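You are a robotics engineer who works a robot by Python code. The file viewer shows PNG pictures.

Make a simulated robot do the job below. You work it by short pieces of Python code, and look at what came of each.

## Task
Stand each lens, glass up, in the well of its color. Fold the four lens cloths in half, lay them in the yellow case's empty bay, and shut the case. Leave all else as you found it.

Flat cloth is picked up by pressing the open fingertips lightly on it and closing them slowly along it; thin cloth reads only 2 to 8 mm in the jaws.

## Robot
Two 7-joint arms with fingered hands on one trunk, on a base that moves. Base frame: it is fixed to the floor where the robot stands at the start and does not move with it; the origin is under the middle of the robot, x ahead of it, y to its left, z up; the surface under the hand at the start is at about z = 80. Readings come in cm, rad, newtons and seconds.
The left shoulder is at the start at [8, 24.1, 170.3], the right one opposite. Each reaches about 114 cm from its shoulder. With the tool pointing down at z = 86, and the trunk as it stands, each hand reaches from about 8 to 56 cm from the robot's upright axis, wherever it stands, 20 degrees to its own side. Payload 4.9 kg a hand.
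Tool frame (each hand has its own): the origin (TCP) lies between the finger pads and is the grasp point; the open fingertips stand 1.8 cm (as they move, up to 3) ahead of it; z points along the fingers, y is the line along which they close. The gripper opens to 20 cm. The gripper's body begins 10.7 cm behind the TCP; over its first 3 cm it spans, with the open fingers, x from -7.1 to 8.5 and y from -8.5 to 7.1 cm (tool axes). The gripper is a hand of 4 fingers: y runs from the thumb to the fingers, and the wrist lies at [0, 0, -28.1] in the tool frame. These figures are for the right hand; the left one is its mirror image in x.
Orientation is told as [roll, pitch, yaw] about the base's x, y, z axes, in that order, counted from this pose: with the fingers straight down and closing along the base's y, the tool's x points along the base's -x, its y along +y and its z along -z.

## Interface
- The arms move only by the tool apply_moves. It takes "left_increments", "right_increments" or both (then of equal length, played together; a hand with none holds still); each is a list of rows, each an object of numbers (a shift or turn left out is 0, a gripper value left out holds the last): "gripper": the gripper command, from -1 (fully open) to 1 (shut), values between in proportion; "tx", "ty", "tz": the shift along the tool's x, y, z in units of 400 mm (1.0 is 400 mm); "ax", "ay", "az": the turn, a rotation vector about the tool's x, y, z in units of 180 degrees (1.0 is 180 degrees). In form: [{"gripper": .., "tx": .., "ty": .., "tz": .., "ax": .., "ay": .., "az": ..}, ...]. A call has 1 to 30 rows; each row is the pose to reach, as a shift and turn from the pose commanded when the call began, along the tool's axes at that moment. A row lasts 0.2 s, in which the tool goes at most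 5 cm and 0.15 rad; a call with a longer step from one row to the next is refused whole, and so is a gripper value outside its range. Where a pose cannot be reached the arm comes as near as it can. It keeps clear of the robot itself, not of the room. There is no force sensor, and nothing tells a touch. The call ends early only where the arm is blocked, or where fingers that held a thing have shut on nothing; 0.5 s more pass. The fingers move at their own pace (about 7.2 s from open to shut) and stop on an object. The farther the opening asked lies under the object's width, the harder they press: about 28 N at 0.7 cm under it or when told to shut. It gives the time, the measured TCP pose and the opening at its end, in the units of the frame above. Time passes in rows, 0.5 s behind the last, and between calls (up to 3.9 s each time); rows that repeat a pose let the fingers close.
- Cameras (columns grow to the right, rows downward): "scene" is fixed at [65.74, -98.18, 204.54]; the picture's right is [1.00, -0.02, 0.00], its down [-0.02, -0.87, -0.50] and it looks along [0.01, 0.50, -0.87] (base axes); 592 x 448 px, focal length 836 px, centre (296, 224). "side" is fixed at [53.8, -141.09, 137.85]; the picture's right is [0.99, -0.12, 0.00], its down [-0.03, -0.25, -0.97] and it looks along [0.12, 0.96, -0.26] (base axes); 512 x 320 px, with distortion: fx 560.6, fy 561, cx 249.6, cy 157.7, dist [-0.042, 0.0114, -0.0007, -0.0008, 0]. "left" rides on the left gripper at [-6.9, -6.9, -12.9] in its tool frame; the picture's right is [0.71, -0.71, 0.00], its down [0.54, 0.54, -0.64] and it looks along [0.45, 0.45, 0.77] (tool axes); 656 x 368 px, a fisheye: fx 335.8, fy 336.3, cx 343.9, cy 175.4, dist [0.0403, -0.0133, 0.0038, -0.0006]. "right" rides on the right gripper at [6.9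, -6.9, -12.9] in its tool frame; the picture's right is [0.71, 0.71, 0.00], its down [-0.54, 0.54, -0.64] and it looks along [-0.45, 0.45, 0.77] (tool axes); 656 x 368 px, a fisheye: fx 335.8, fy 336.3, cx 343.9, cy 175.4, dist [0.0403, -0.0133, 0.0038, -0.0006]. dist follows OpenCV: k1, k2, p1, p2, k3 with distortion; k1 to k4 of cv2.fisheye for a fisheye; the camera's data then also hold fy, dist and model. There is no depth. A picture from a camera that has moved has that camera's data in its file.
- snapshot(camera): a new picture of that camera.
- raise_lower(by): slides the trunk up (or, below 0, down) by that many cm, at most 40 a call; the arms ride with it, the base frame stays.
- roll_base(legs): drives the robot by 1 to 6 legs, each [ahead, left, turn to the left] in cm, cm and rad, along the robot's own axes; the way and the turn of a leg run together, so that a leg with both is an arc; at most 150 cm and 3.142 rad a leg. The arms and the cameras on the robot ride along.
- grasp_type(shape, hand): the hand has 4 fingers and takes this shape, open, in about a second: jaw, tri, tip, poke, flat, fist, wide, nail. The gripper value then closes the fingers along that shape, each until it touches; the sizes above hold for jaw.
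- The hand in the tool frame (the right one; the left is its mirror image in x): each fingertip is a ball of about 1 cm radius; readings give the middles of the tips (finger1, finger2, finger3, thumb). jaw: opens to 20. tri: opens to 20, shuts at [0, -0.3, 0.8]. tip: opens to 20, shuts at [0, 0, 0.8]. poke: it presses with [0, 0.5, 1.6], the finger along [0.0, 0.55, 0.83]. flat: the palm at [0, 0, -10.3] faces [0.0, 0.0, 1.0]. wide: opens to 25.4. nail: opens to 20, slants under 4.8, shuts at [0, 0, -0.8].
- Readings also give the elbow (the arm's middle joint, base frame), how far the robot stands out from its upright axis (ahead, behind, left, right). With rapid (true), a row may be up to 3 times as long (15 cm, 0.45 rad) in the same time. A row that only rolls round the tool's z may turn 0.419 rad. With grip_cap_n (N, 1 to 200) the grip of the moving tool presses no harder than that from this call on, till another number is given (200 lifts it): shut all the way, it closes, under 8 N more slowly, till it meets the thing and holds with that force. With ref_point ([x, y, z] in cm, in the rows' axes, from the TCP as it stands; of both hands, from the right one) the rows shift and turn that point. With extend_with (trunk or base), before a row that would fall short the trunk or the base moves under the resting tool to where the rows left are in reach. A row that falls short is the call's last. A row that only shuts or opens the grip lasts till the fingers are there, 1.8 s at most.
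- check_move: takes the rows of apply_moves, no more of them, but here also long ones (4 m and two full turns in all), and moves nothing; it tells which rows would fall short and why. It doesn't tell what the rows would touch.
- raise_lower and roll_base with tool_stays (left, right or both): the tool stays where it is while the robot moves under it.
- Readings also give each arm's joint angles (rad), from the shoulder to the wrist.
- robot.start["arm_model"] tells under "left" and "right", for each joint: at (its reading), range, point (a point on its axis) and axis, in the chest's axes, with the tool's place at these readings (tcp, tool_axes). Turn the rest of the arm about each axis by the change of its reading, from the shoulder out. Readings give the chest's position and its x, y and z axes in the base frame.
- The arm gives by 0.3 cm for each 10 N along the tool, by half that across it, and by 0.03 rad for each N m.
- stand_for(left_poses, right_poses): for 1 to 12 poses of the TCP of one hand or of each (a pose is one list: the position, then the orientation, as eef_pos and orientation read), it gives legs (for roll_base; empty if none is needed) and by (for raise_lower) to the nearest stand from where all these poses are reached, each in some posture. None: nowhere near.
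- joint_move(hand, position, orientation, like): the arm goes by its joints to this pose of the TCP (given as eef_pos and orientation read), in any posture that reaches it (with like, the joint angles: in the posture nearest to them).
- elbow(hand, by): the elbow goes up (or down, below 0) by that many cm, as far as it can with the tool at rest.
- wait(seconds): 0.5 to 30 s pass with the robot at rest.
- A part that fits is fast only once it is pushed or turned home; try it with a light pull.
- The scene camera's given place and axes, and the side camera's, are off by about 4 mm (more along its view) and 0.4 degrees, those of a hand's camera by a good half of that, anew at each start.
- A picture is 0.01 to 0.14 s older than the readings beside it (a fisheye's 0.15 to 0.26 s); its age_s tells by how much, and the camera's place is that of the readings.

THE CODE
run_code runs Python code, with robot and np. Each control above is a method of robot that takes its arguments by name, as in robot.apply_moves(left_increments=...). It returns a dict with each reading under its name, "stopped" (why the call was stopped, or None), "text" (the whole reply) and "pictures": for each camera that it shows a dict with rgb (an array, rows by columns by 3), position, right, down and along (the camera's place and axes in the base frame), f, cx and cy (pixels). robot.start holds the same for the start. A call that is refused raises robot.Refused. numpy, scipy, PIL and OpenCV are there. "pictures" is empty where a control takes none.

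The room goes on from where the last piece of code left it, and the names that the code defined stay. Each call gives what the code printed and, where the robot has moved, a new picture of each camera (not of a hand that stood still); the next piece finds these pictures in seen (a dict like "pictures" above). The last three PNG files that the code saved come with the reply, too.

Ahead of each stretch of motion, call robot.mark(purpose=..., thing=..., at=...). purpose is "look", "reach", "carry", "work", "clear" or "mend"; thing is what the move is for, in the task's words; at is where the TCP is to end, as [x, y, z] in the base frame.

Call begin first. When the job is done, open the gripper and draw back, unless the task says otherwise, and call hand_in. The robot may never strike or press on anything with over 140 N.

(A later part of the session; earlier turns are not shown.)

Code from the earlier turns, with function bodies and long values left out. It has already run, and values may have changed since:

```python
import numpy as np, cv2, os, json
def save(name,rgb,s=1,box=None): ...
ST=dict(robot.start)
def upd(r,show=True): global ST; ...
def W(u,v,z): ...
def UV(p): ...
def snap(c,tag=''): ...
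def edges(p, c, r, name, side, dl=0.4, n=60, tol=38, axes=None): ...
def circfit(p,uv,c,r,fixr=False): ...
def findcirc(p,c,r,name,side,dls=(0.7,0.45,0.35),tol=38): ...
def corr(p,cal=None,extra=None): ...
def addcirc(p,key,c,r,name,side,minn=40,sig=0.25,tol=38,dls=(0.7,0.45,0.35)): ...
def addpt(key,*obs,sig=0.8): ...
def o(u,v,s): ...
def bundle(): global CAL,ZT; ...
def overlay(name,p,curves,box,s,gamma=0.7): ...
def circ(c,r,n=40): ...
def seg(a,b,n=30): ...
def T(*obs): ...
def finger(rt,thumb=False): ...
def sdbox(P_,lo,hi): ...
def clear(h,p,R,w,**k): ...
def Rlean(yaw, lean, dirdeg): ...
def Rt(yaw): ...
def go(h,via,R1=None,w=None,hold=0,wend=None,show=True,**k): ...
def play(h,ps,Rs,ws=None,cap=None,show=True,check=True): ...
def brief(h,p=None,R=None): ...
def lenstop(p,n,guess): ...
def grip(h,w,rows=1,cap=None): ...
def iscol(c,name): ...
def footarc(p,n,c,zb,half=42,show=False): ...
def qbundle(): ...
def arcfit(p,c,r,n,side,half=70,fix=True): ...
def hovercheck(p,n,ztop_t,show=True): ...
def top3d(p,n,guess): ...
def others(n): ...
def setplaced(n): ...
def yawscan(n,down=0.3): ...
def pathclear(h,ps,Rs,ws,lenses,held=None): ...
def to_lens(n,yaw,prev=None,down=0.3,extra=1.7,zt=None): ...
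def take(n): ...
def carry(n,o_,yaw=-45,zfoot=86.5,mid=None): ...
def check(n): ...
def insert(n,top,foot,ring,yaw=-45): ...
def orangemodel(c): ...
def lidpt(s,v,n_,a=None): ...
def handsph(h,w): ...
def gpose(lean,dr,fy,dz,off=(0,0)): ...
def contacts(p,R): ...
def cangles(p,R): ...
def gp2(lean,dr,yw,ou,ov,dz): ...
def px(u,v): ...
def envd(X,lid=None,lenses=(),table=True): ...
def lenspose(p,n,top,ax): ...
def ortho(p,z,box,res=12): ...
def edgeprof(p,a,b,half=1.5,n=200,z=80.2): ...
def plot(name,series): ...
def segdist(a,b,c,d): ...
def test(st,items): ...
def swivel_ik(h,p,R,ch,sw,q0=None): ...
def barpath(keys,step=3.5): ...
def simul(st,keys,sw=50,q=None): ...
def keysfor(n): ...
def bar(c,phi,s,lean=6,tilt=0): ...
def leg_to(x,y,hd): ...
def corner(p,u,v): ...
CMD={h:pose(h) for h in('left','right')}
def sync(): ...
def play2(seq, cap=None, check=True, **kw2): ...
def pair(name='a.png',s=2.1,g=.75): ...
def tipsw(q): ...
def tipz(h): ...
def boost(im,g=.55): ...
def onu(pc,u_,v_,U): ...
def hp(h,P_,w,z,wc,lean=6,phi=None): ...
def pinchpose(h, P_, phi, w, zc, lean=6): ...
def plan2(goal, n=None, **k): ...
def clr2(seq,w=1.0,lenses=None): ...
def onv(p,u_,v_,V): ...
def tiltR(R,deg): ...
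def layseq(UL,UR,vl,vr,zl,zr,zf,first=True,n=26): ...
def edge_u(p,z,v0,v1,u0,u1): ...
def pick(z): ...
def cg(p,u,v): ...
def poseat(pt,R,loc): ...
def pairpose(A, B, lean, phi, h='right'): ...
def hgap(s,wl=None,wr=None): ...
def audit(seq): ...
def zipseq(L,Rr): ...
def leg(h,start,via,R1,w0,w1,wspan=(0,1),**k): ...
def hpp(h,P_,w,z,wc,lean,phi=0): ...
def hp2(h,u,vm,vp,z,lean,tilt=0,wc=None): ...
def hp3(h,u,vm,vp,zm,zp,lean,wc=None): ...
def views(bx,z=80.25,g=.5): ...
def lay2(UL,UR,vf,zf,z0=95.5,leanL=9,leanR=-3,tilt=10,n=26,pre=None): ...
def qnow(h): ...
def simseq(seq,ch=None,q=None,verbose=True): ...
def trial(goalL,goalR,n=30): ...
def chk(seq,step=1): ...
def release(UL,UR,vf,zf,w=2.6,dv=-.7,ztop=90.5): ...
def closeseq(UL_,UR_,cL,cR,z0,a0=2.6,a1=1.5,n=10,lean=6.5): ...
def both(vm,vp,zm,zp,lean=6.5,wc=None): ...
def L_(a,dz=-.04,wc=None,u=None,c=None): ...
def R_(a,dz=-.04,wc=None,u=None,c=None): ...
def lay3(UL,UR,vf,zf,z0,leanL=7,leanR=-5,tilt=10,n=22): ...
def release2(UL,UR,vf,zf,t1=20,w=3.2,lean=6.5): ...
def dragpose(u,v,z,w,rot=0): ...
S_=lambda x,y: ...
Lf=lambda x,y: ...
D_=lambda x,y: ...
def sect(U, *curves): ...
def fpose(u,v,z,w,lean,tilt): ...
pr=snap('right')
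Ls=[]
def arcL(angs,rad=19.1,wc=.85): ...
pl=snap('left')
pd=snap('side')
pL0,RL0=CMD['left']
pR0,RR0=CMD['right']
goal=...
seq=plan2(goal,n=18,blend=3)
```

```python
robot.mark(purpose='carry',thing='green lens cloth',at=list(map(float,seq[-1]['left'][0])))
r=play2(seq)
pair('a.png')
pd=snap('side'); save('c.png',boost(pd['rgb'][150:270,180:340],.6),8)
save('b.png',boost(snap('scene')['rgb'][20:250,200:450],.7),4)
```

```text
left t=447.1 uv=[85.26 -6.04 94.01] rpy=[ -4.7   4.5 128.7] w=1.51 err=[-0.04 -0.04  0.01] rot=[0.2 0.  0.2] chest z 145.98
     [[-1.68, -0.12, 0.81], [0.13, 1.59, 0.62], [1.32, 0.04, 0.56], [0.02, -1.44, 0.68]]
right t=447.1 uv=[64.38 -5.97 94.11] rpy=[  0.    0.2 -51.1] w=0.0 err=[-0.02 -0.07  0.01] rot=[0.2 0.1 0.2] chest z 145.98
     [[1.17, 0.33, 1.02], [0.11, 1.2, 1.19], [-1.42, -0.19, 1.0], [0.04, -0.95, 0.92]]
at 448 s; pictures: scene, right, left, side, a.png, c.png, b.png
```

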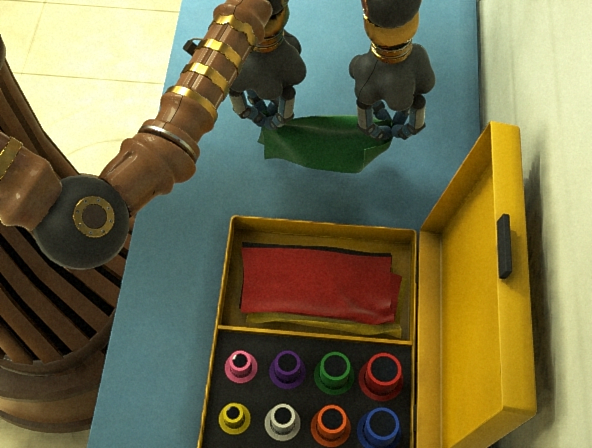

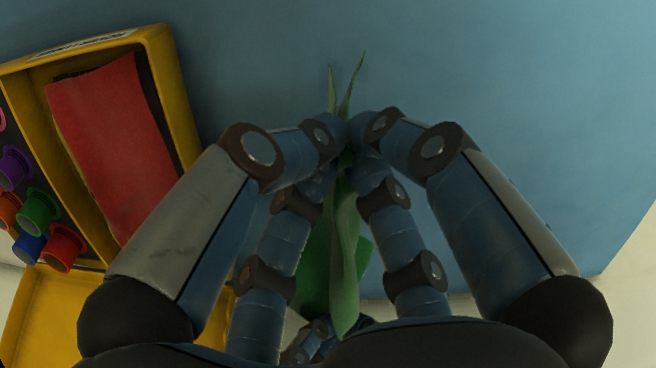

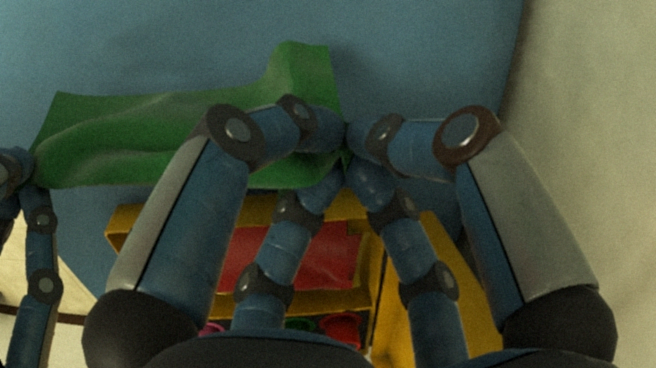

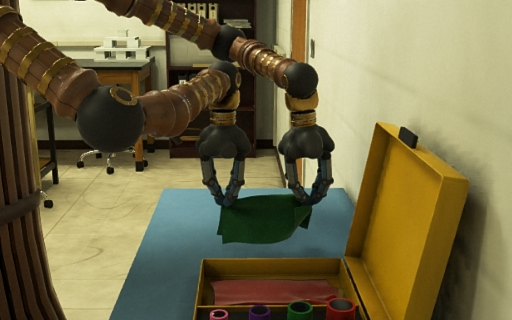

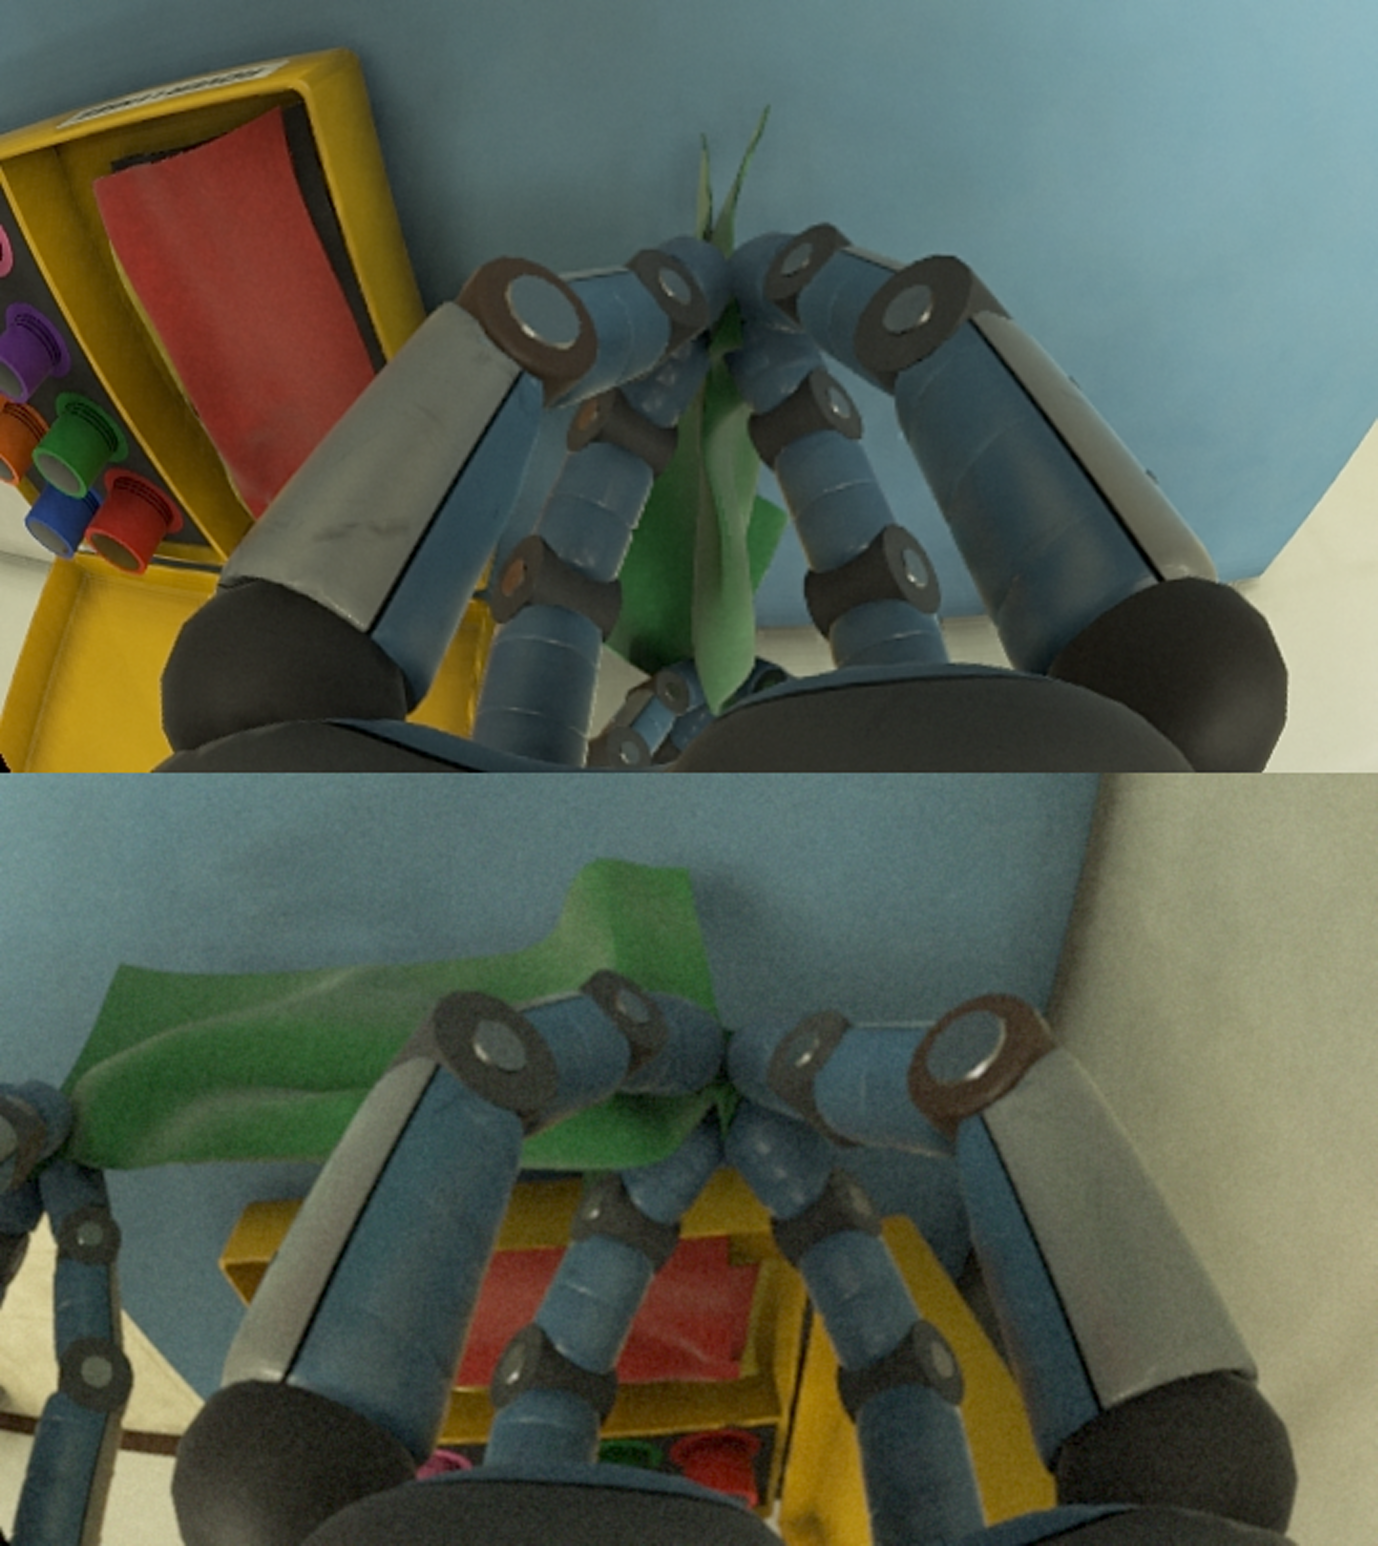

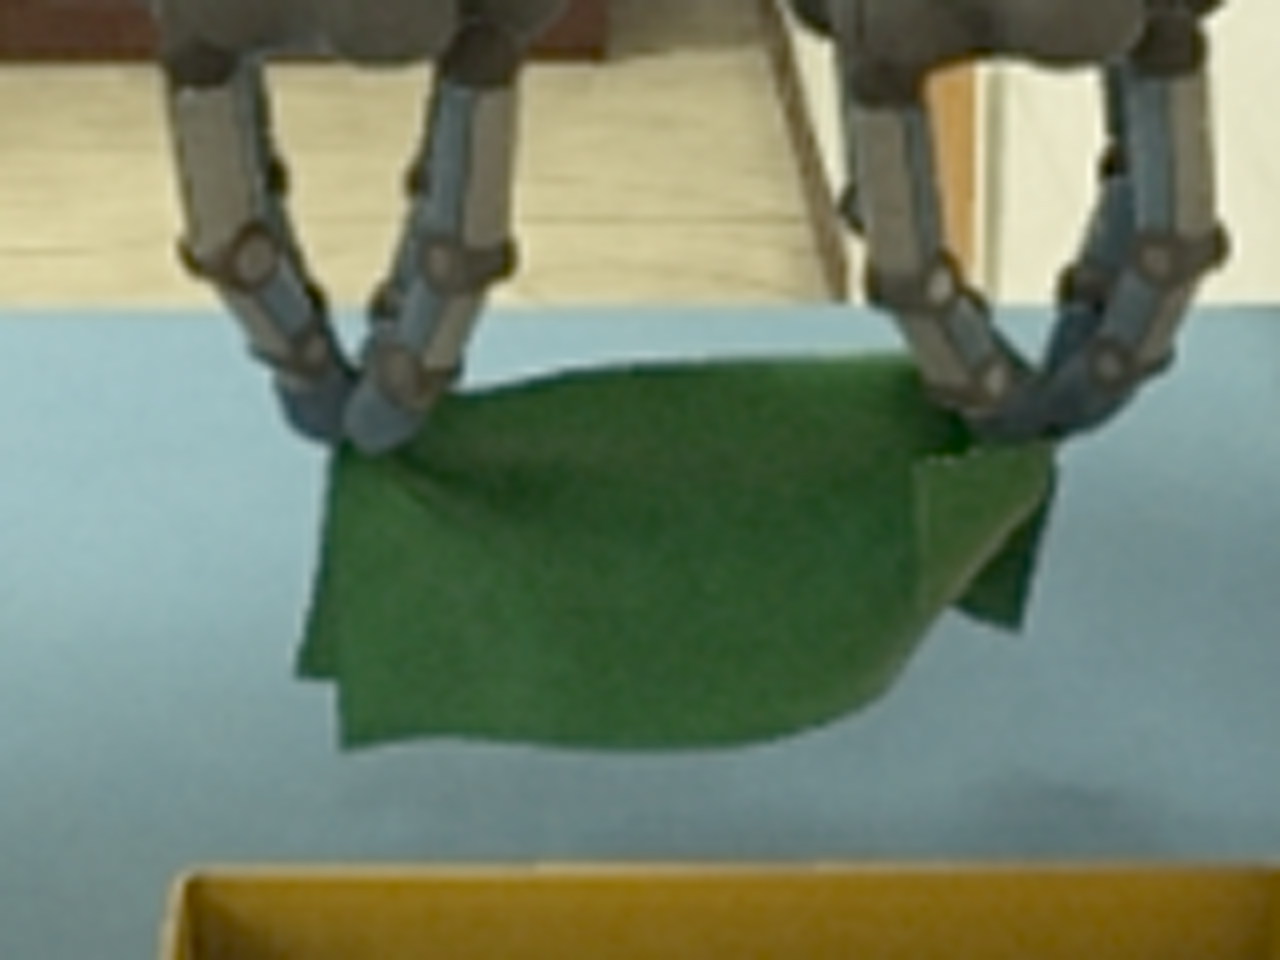

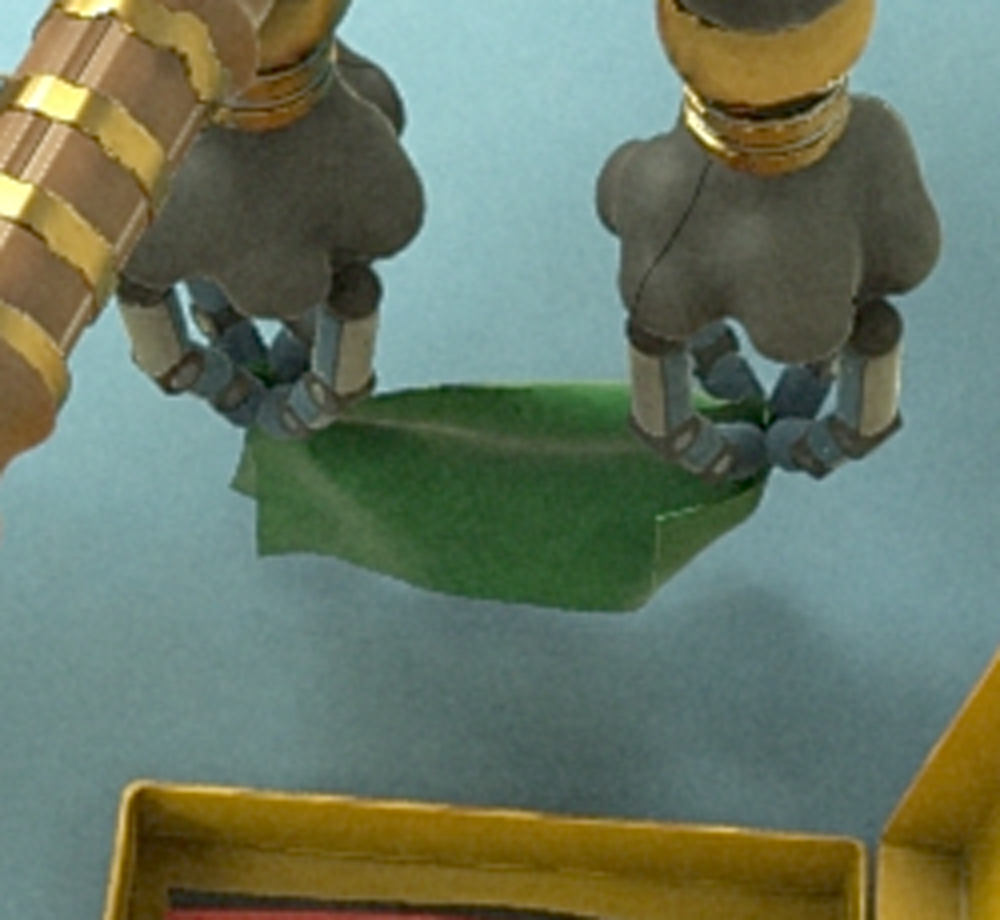

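```python
print(T) if False else None
pL0,RL0=CMD['left']
robot.mark(purpose='work',thing='green lens cloth',at=list(map(float,pL0)))
r=play2([{'left':(pL0,RL0,1.27)}]*2)
print(tipz('left'))
pair('a.png')
pd=snap('side'); save('c.png',boost(pd['rgb'][150:270,180:340],.6),8)
save('b.png',boost(snap('scene')['rgb'][20:250,200:450],.7),4)
```

```text
left t=448.1 uv=[85.29 -6.03 93.99] rpy=[ -4.6   4.5 128.7] w=1.51 err=[-0.01 -0.03 -0.01] rot=[0.  0.1 0.2] chest z 145.98
     [[-1.68, -0.12, 0.81], [0.13, 1.59, 0.62], [1.32, 0.04, 0.56], [0.02, -1.44, 0.68]]
[[84.28, -4.76, 93.06], [84.33, -7.25, 93.26], [86.25, -6.99, 93.53], [86.39, -5.02, 93.43]]
at 448 s; pictures: scene, side, a.png, c.png, b.png
```

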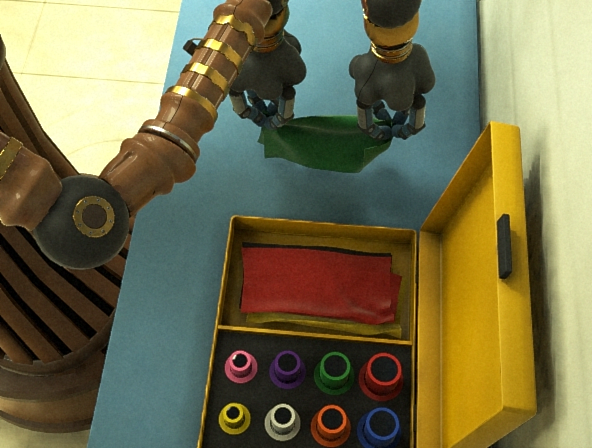

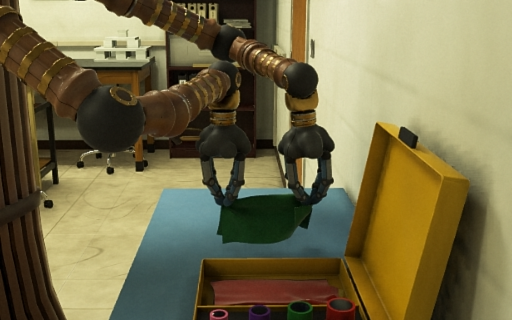

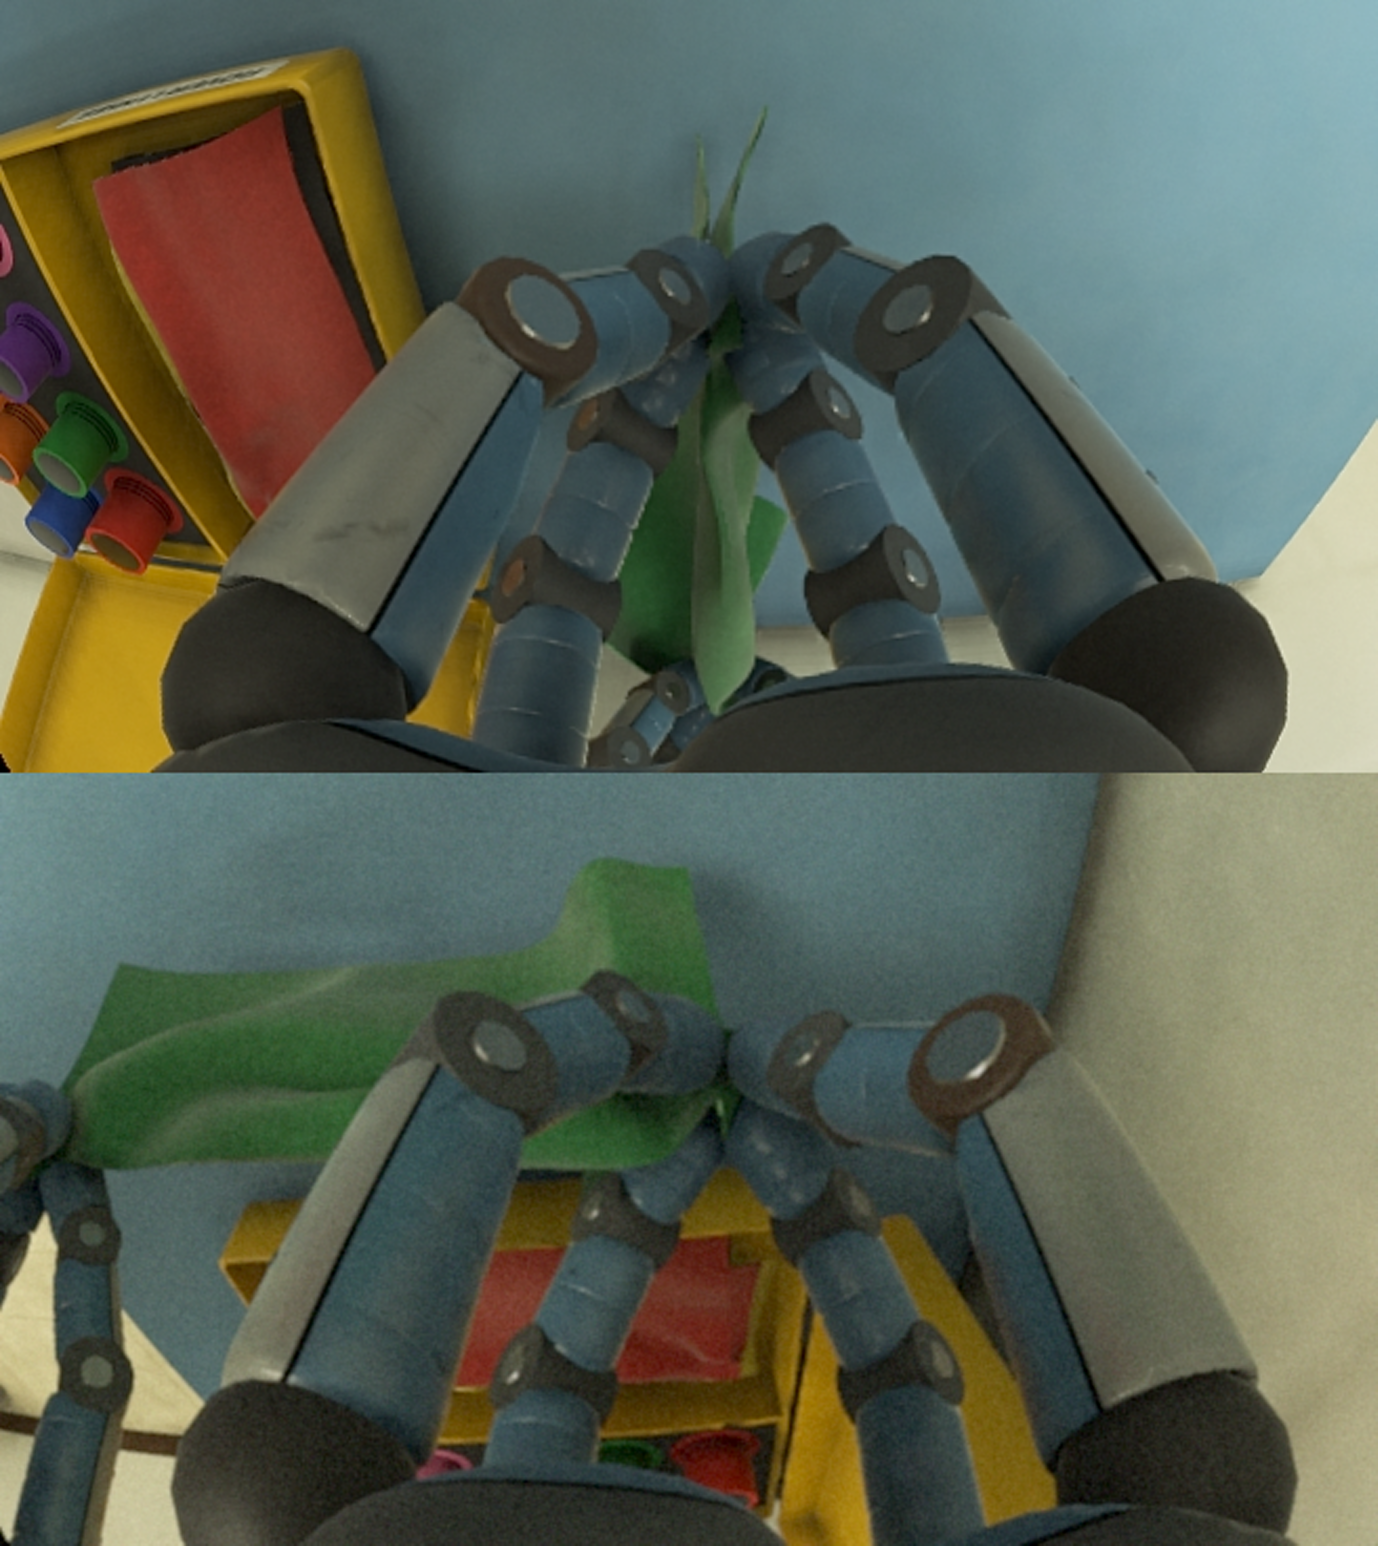

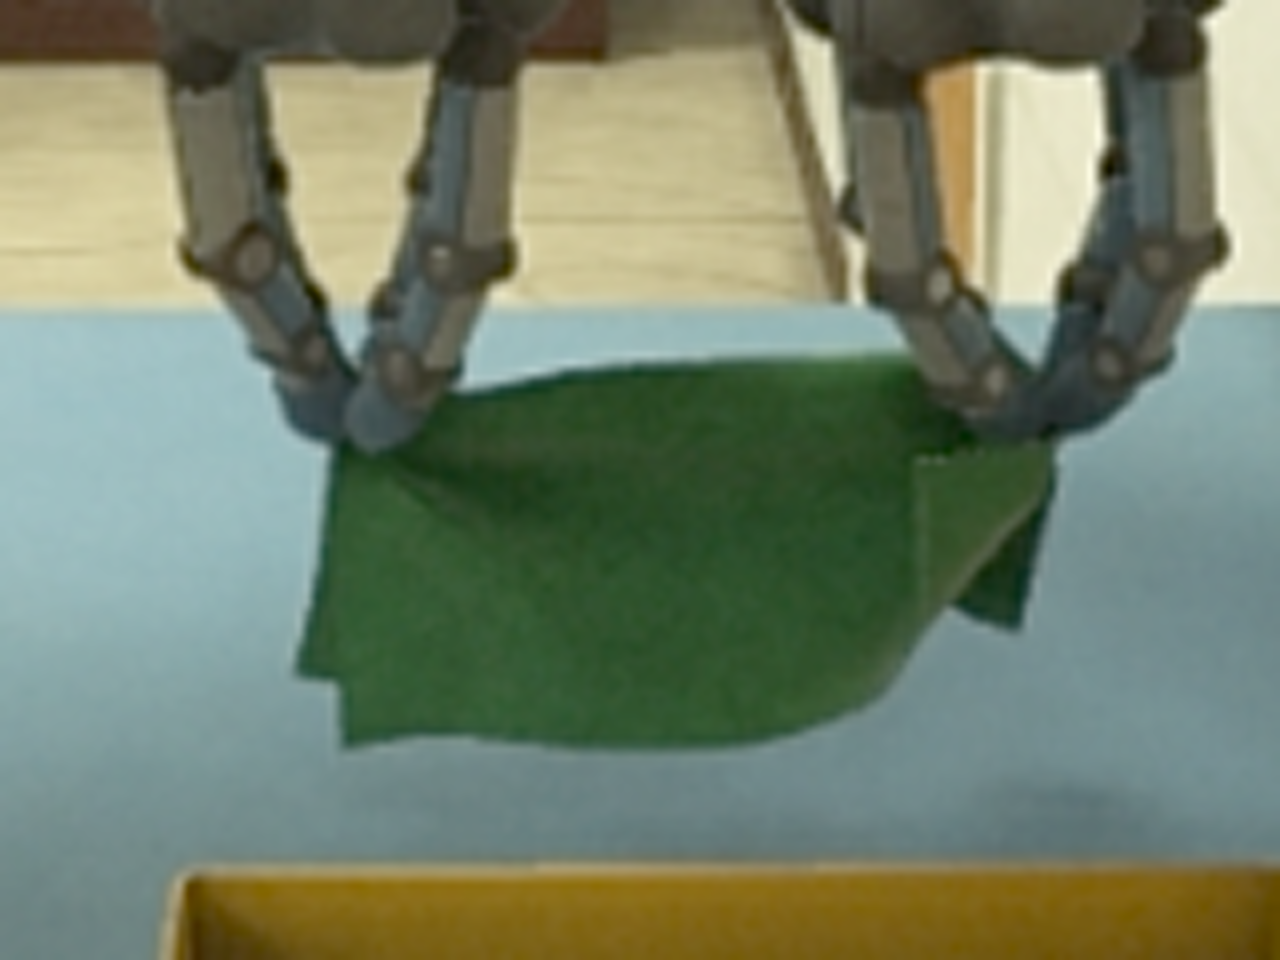

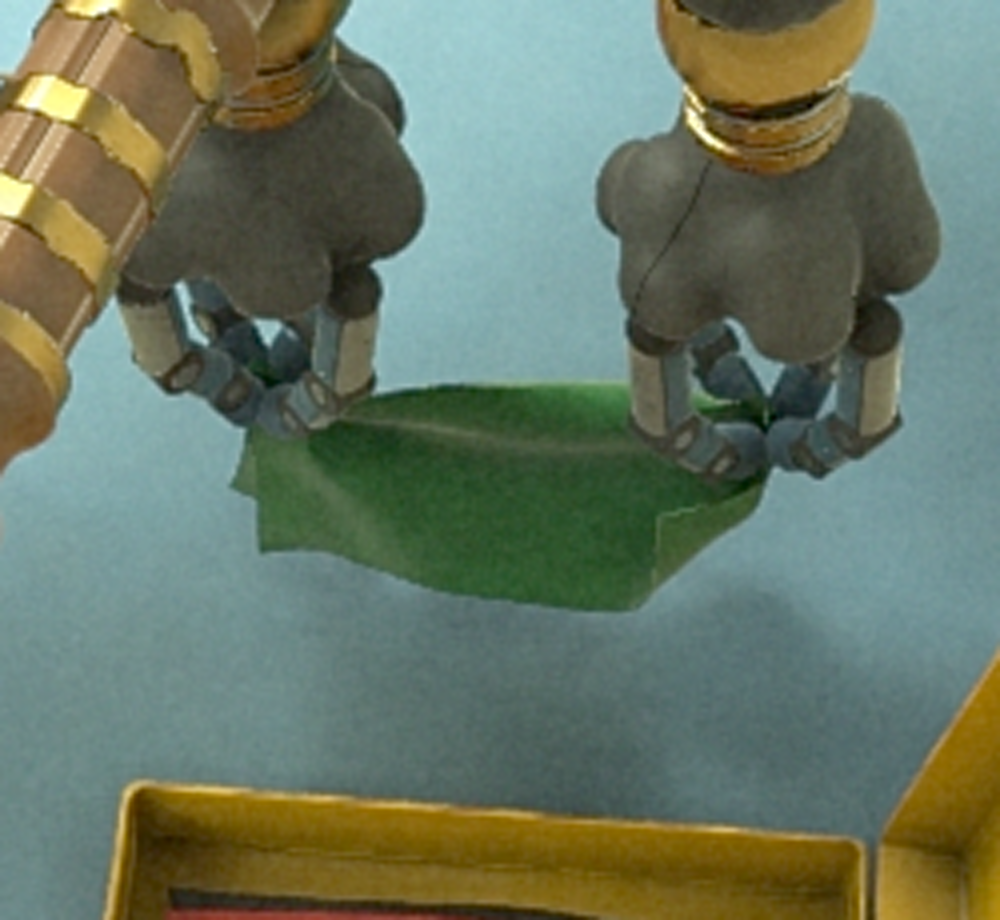

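```python
r=play2([{'left':(pL0,RL0,1.6)}])
print(tipz('left'))
pl=snap('left'); save('a.png',boost(pl['rgb'][20:300,0:480],.55),2.8)
pd=snap('side'); save('c.png',boost(pd['rgb'][150:270,180:340],.6),8)
save('b.png',boost(snap('scene')['rgb'][20:250,200:450],.7),4)
```

```text
left t=448.8 uv=[85.29 -6.03 93.99] rpy=[ -4.6   4.5 128.7] w=1.54 err=[-0.01 -0.03 -0.01] rot=[0.  0.1 0.2] chest z 145.98
     [[-1.8, 0.01, 0.8], [0.05, 1.7, 0.78], [1.67, -0.02, 0.78], [0.03, -1.65, 0.76]]
[[84.1, -4.76, 93.05], [84.22, -7.27, 93.08], [86.56, -7.19, 93.35], [86.55, -4.88, 93.37]]
at 450 s; pictures: scene, side, a.png, c.png, b.png
```

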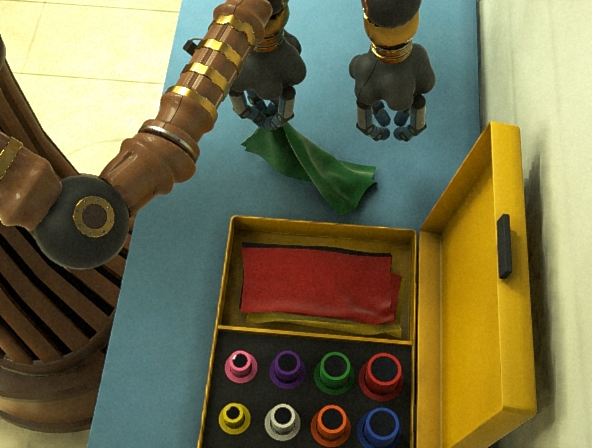

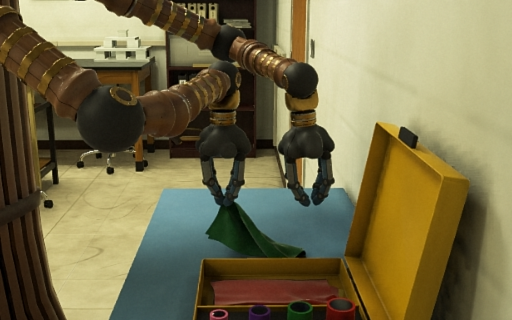

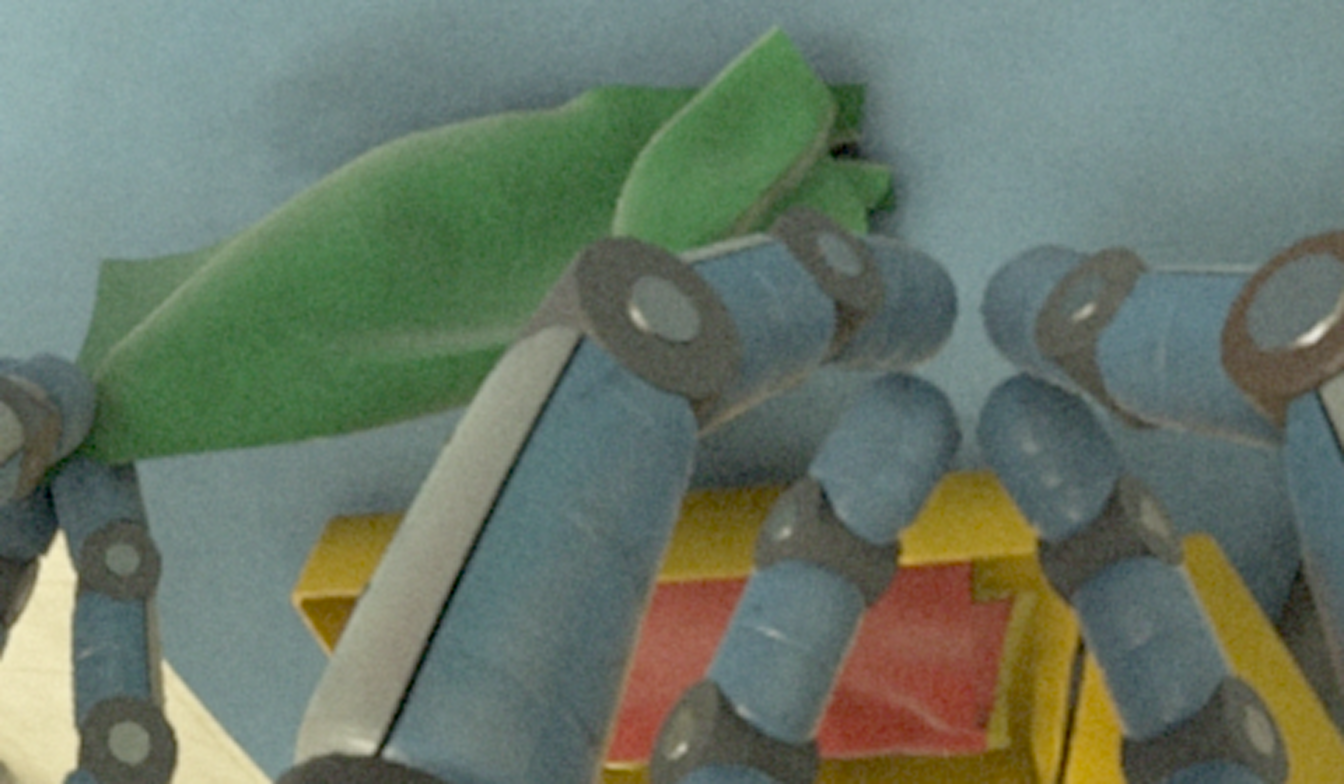

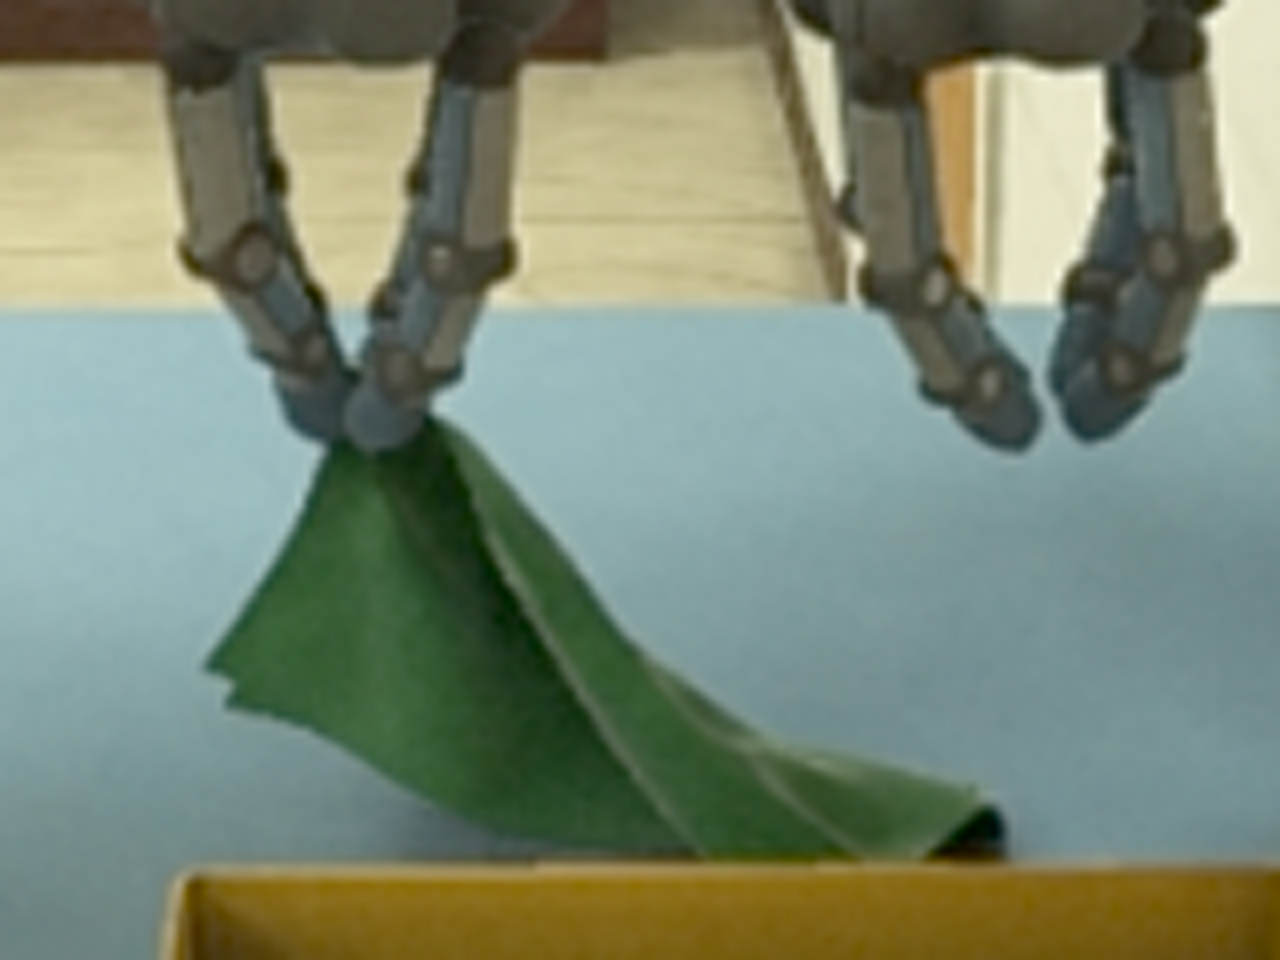

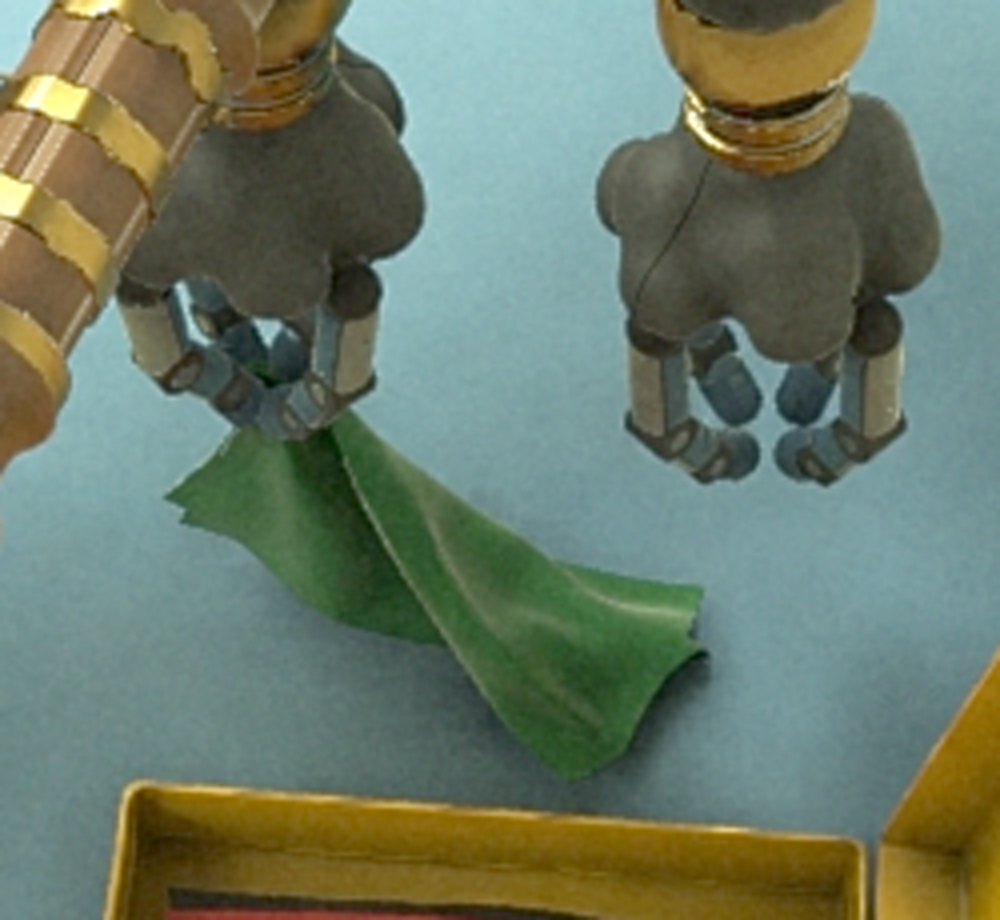

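```python
pair('a.png')
pl=snap('left'); ps=snap('scene'); pr=snap('right')
bx=(62,92,-20,4)
save('b.png',np.hstack([boost(ortho(p,80.6,bx,28),.55) for p in (pl,ps)]),1)
save('c.png',boost(ortho(pr,80.6,bx,28),.55),1)
```

```text
at 450 s; pictures: a.png, b.png, c.png
```

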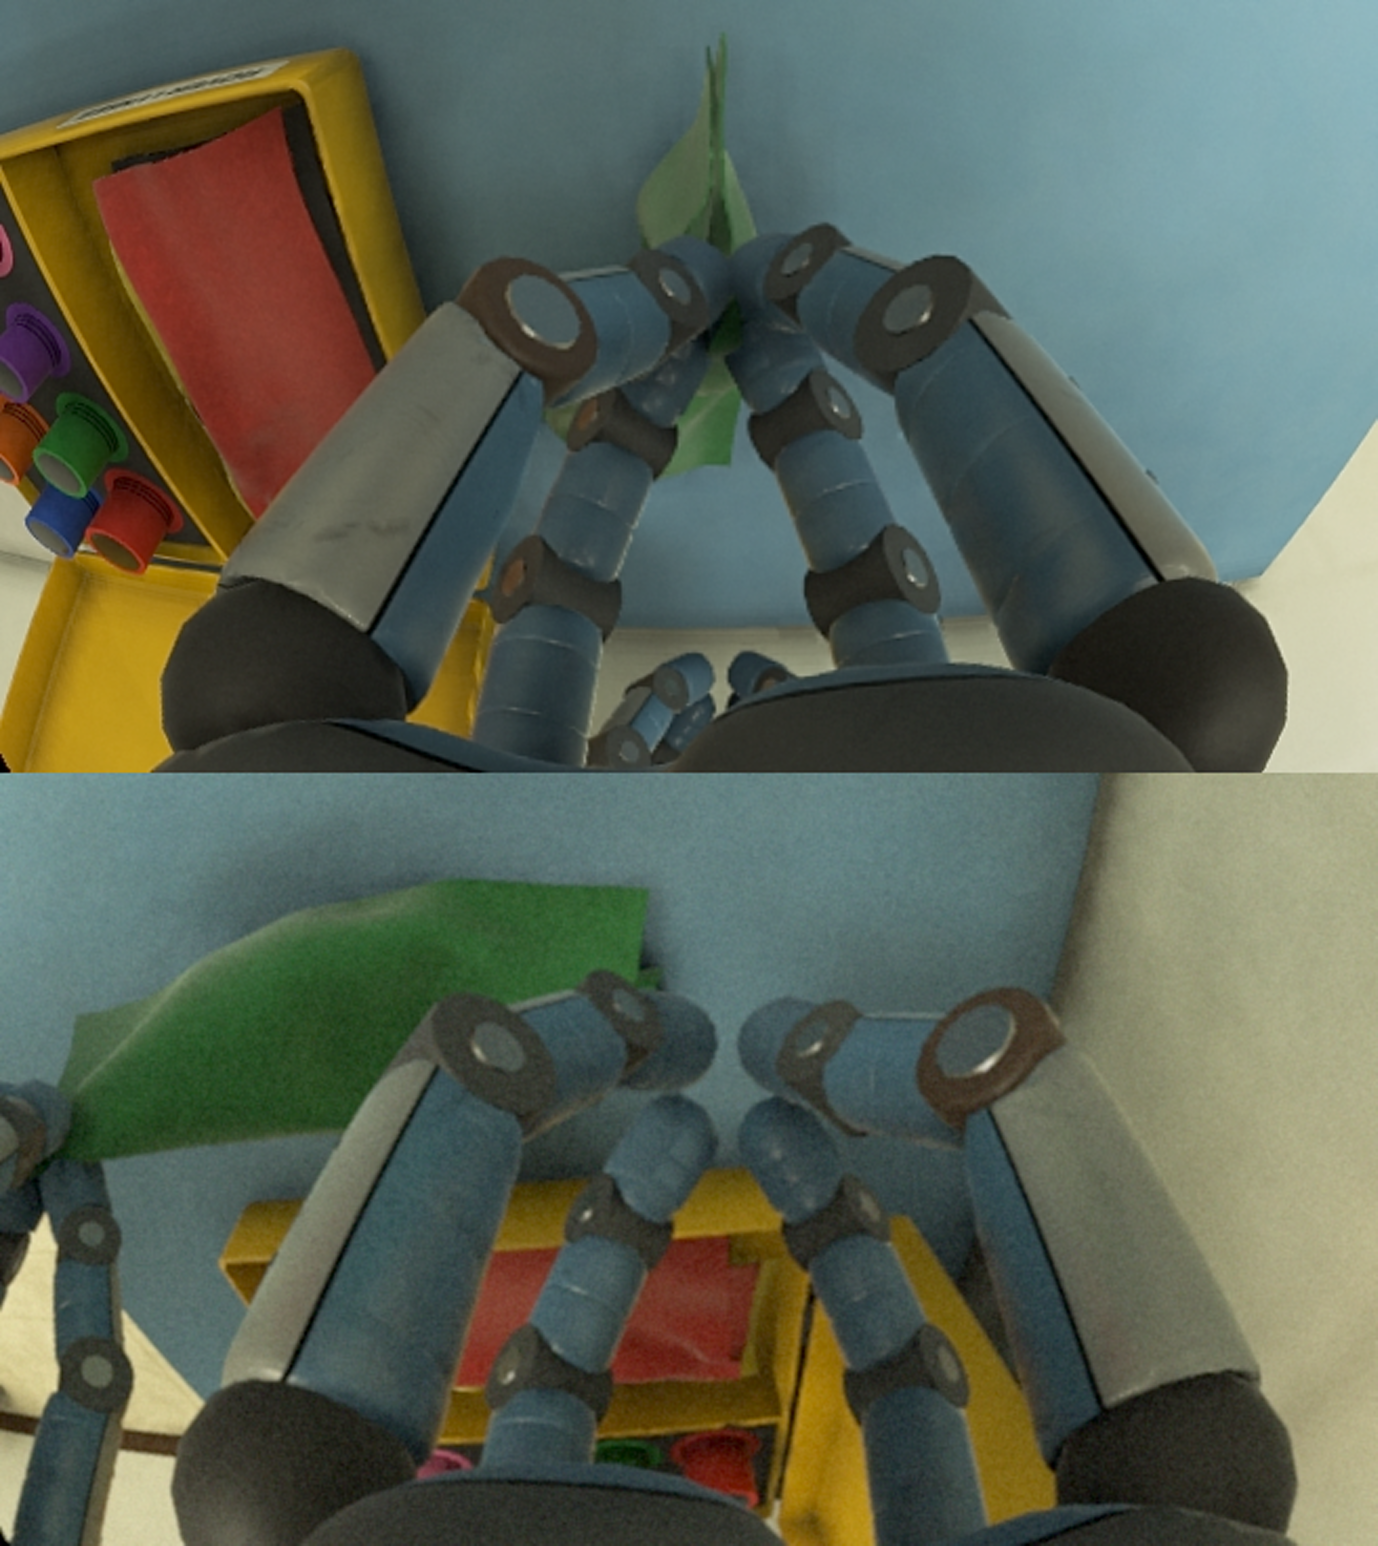

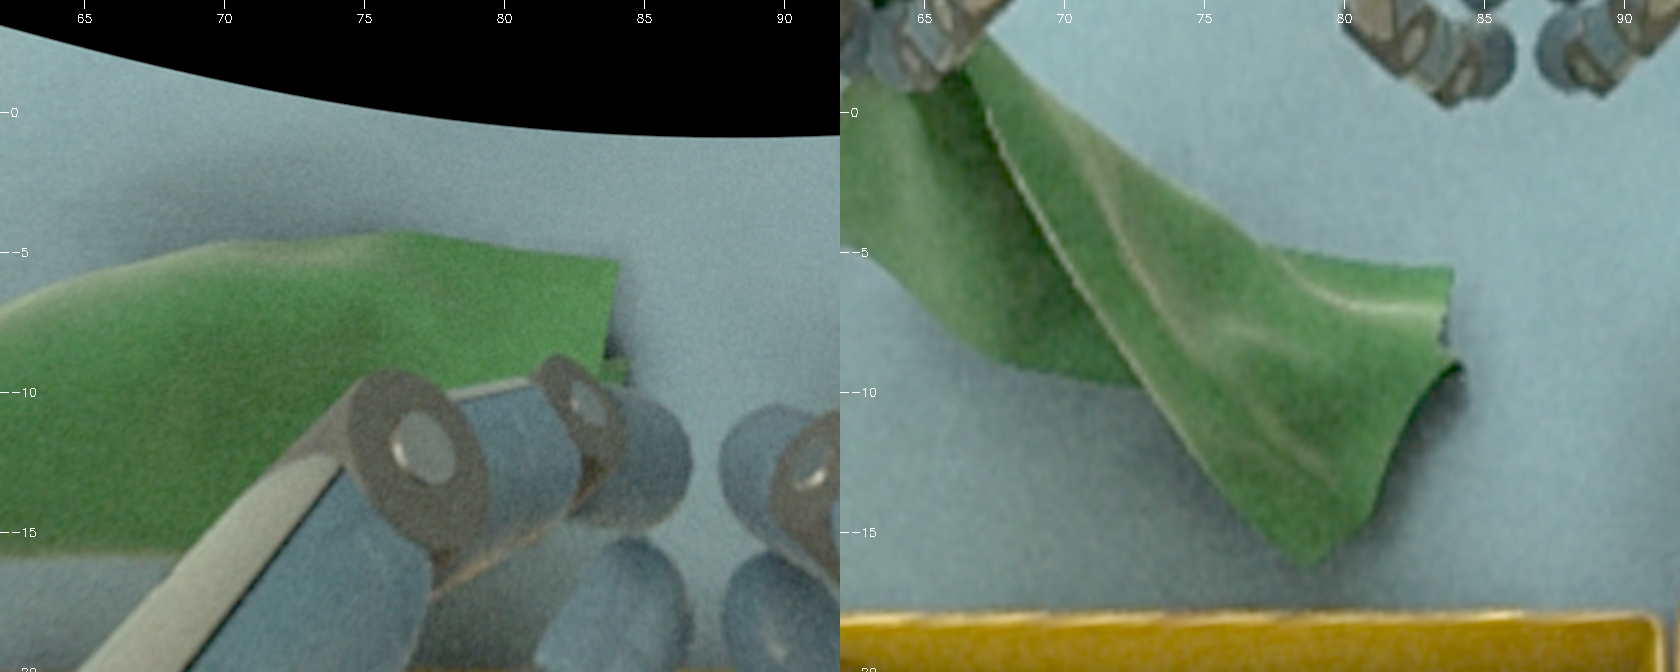

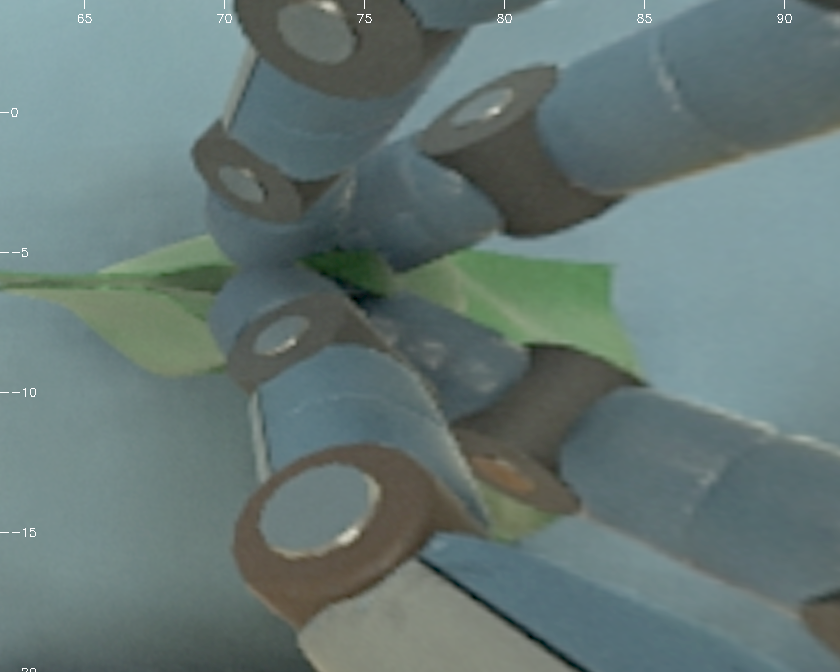

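```python
robot.mark(purpose='mend',thing='green lens cloth',at=(CMD['right'][0]+[0,0,11]).tolist())
r=upd(robot.raise_lower(by=11),False); sync()
print({h:UV(CMD[h][0]).round(2) for h in CMD}, ST['right_fingertips'])
pair('a.png')
pd=snap('side'); save('c.png',boost(pd['rgb'][130:270,170:340],.6),7)
save('b.png',boost(snap('scene')['rgb'][0:230,200:450],.7),4)
```

```text
{'left': array([ 85.36,  -6.05, 104.98]), 'right': array([ 64.39,  -5.91, 105.03])} [[1.17, 0.33, 1.02], [0.11, 1.2, 1.19], [-1.42, -0.19, 1.0], [0.04, -0.95, 0.92]]
at 454 s; pictures: scene, right, left, side, a.png, c.png, b.png
```

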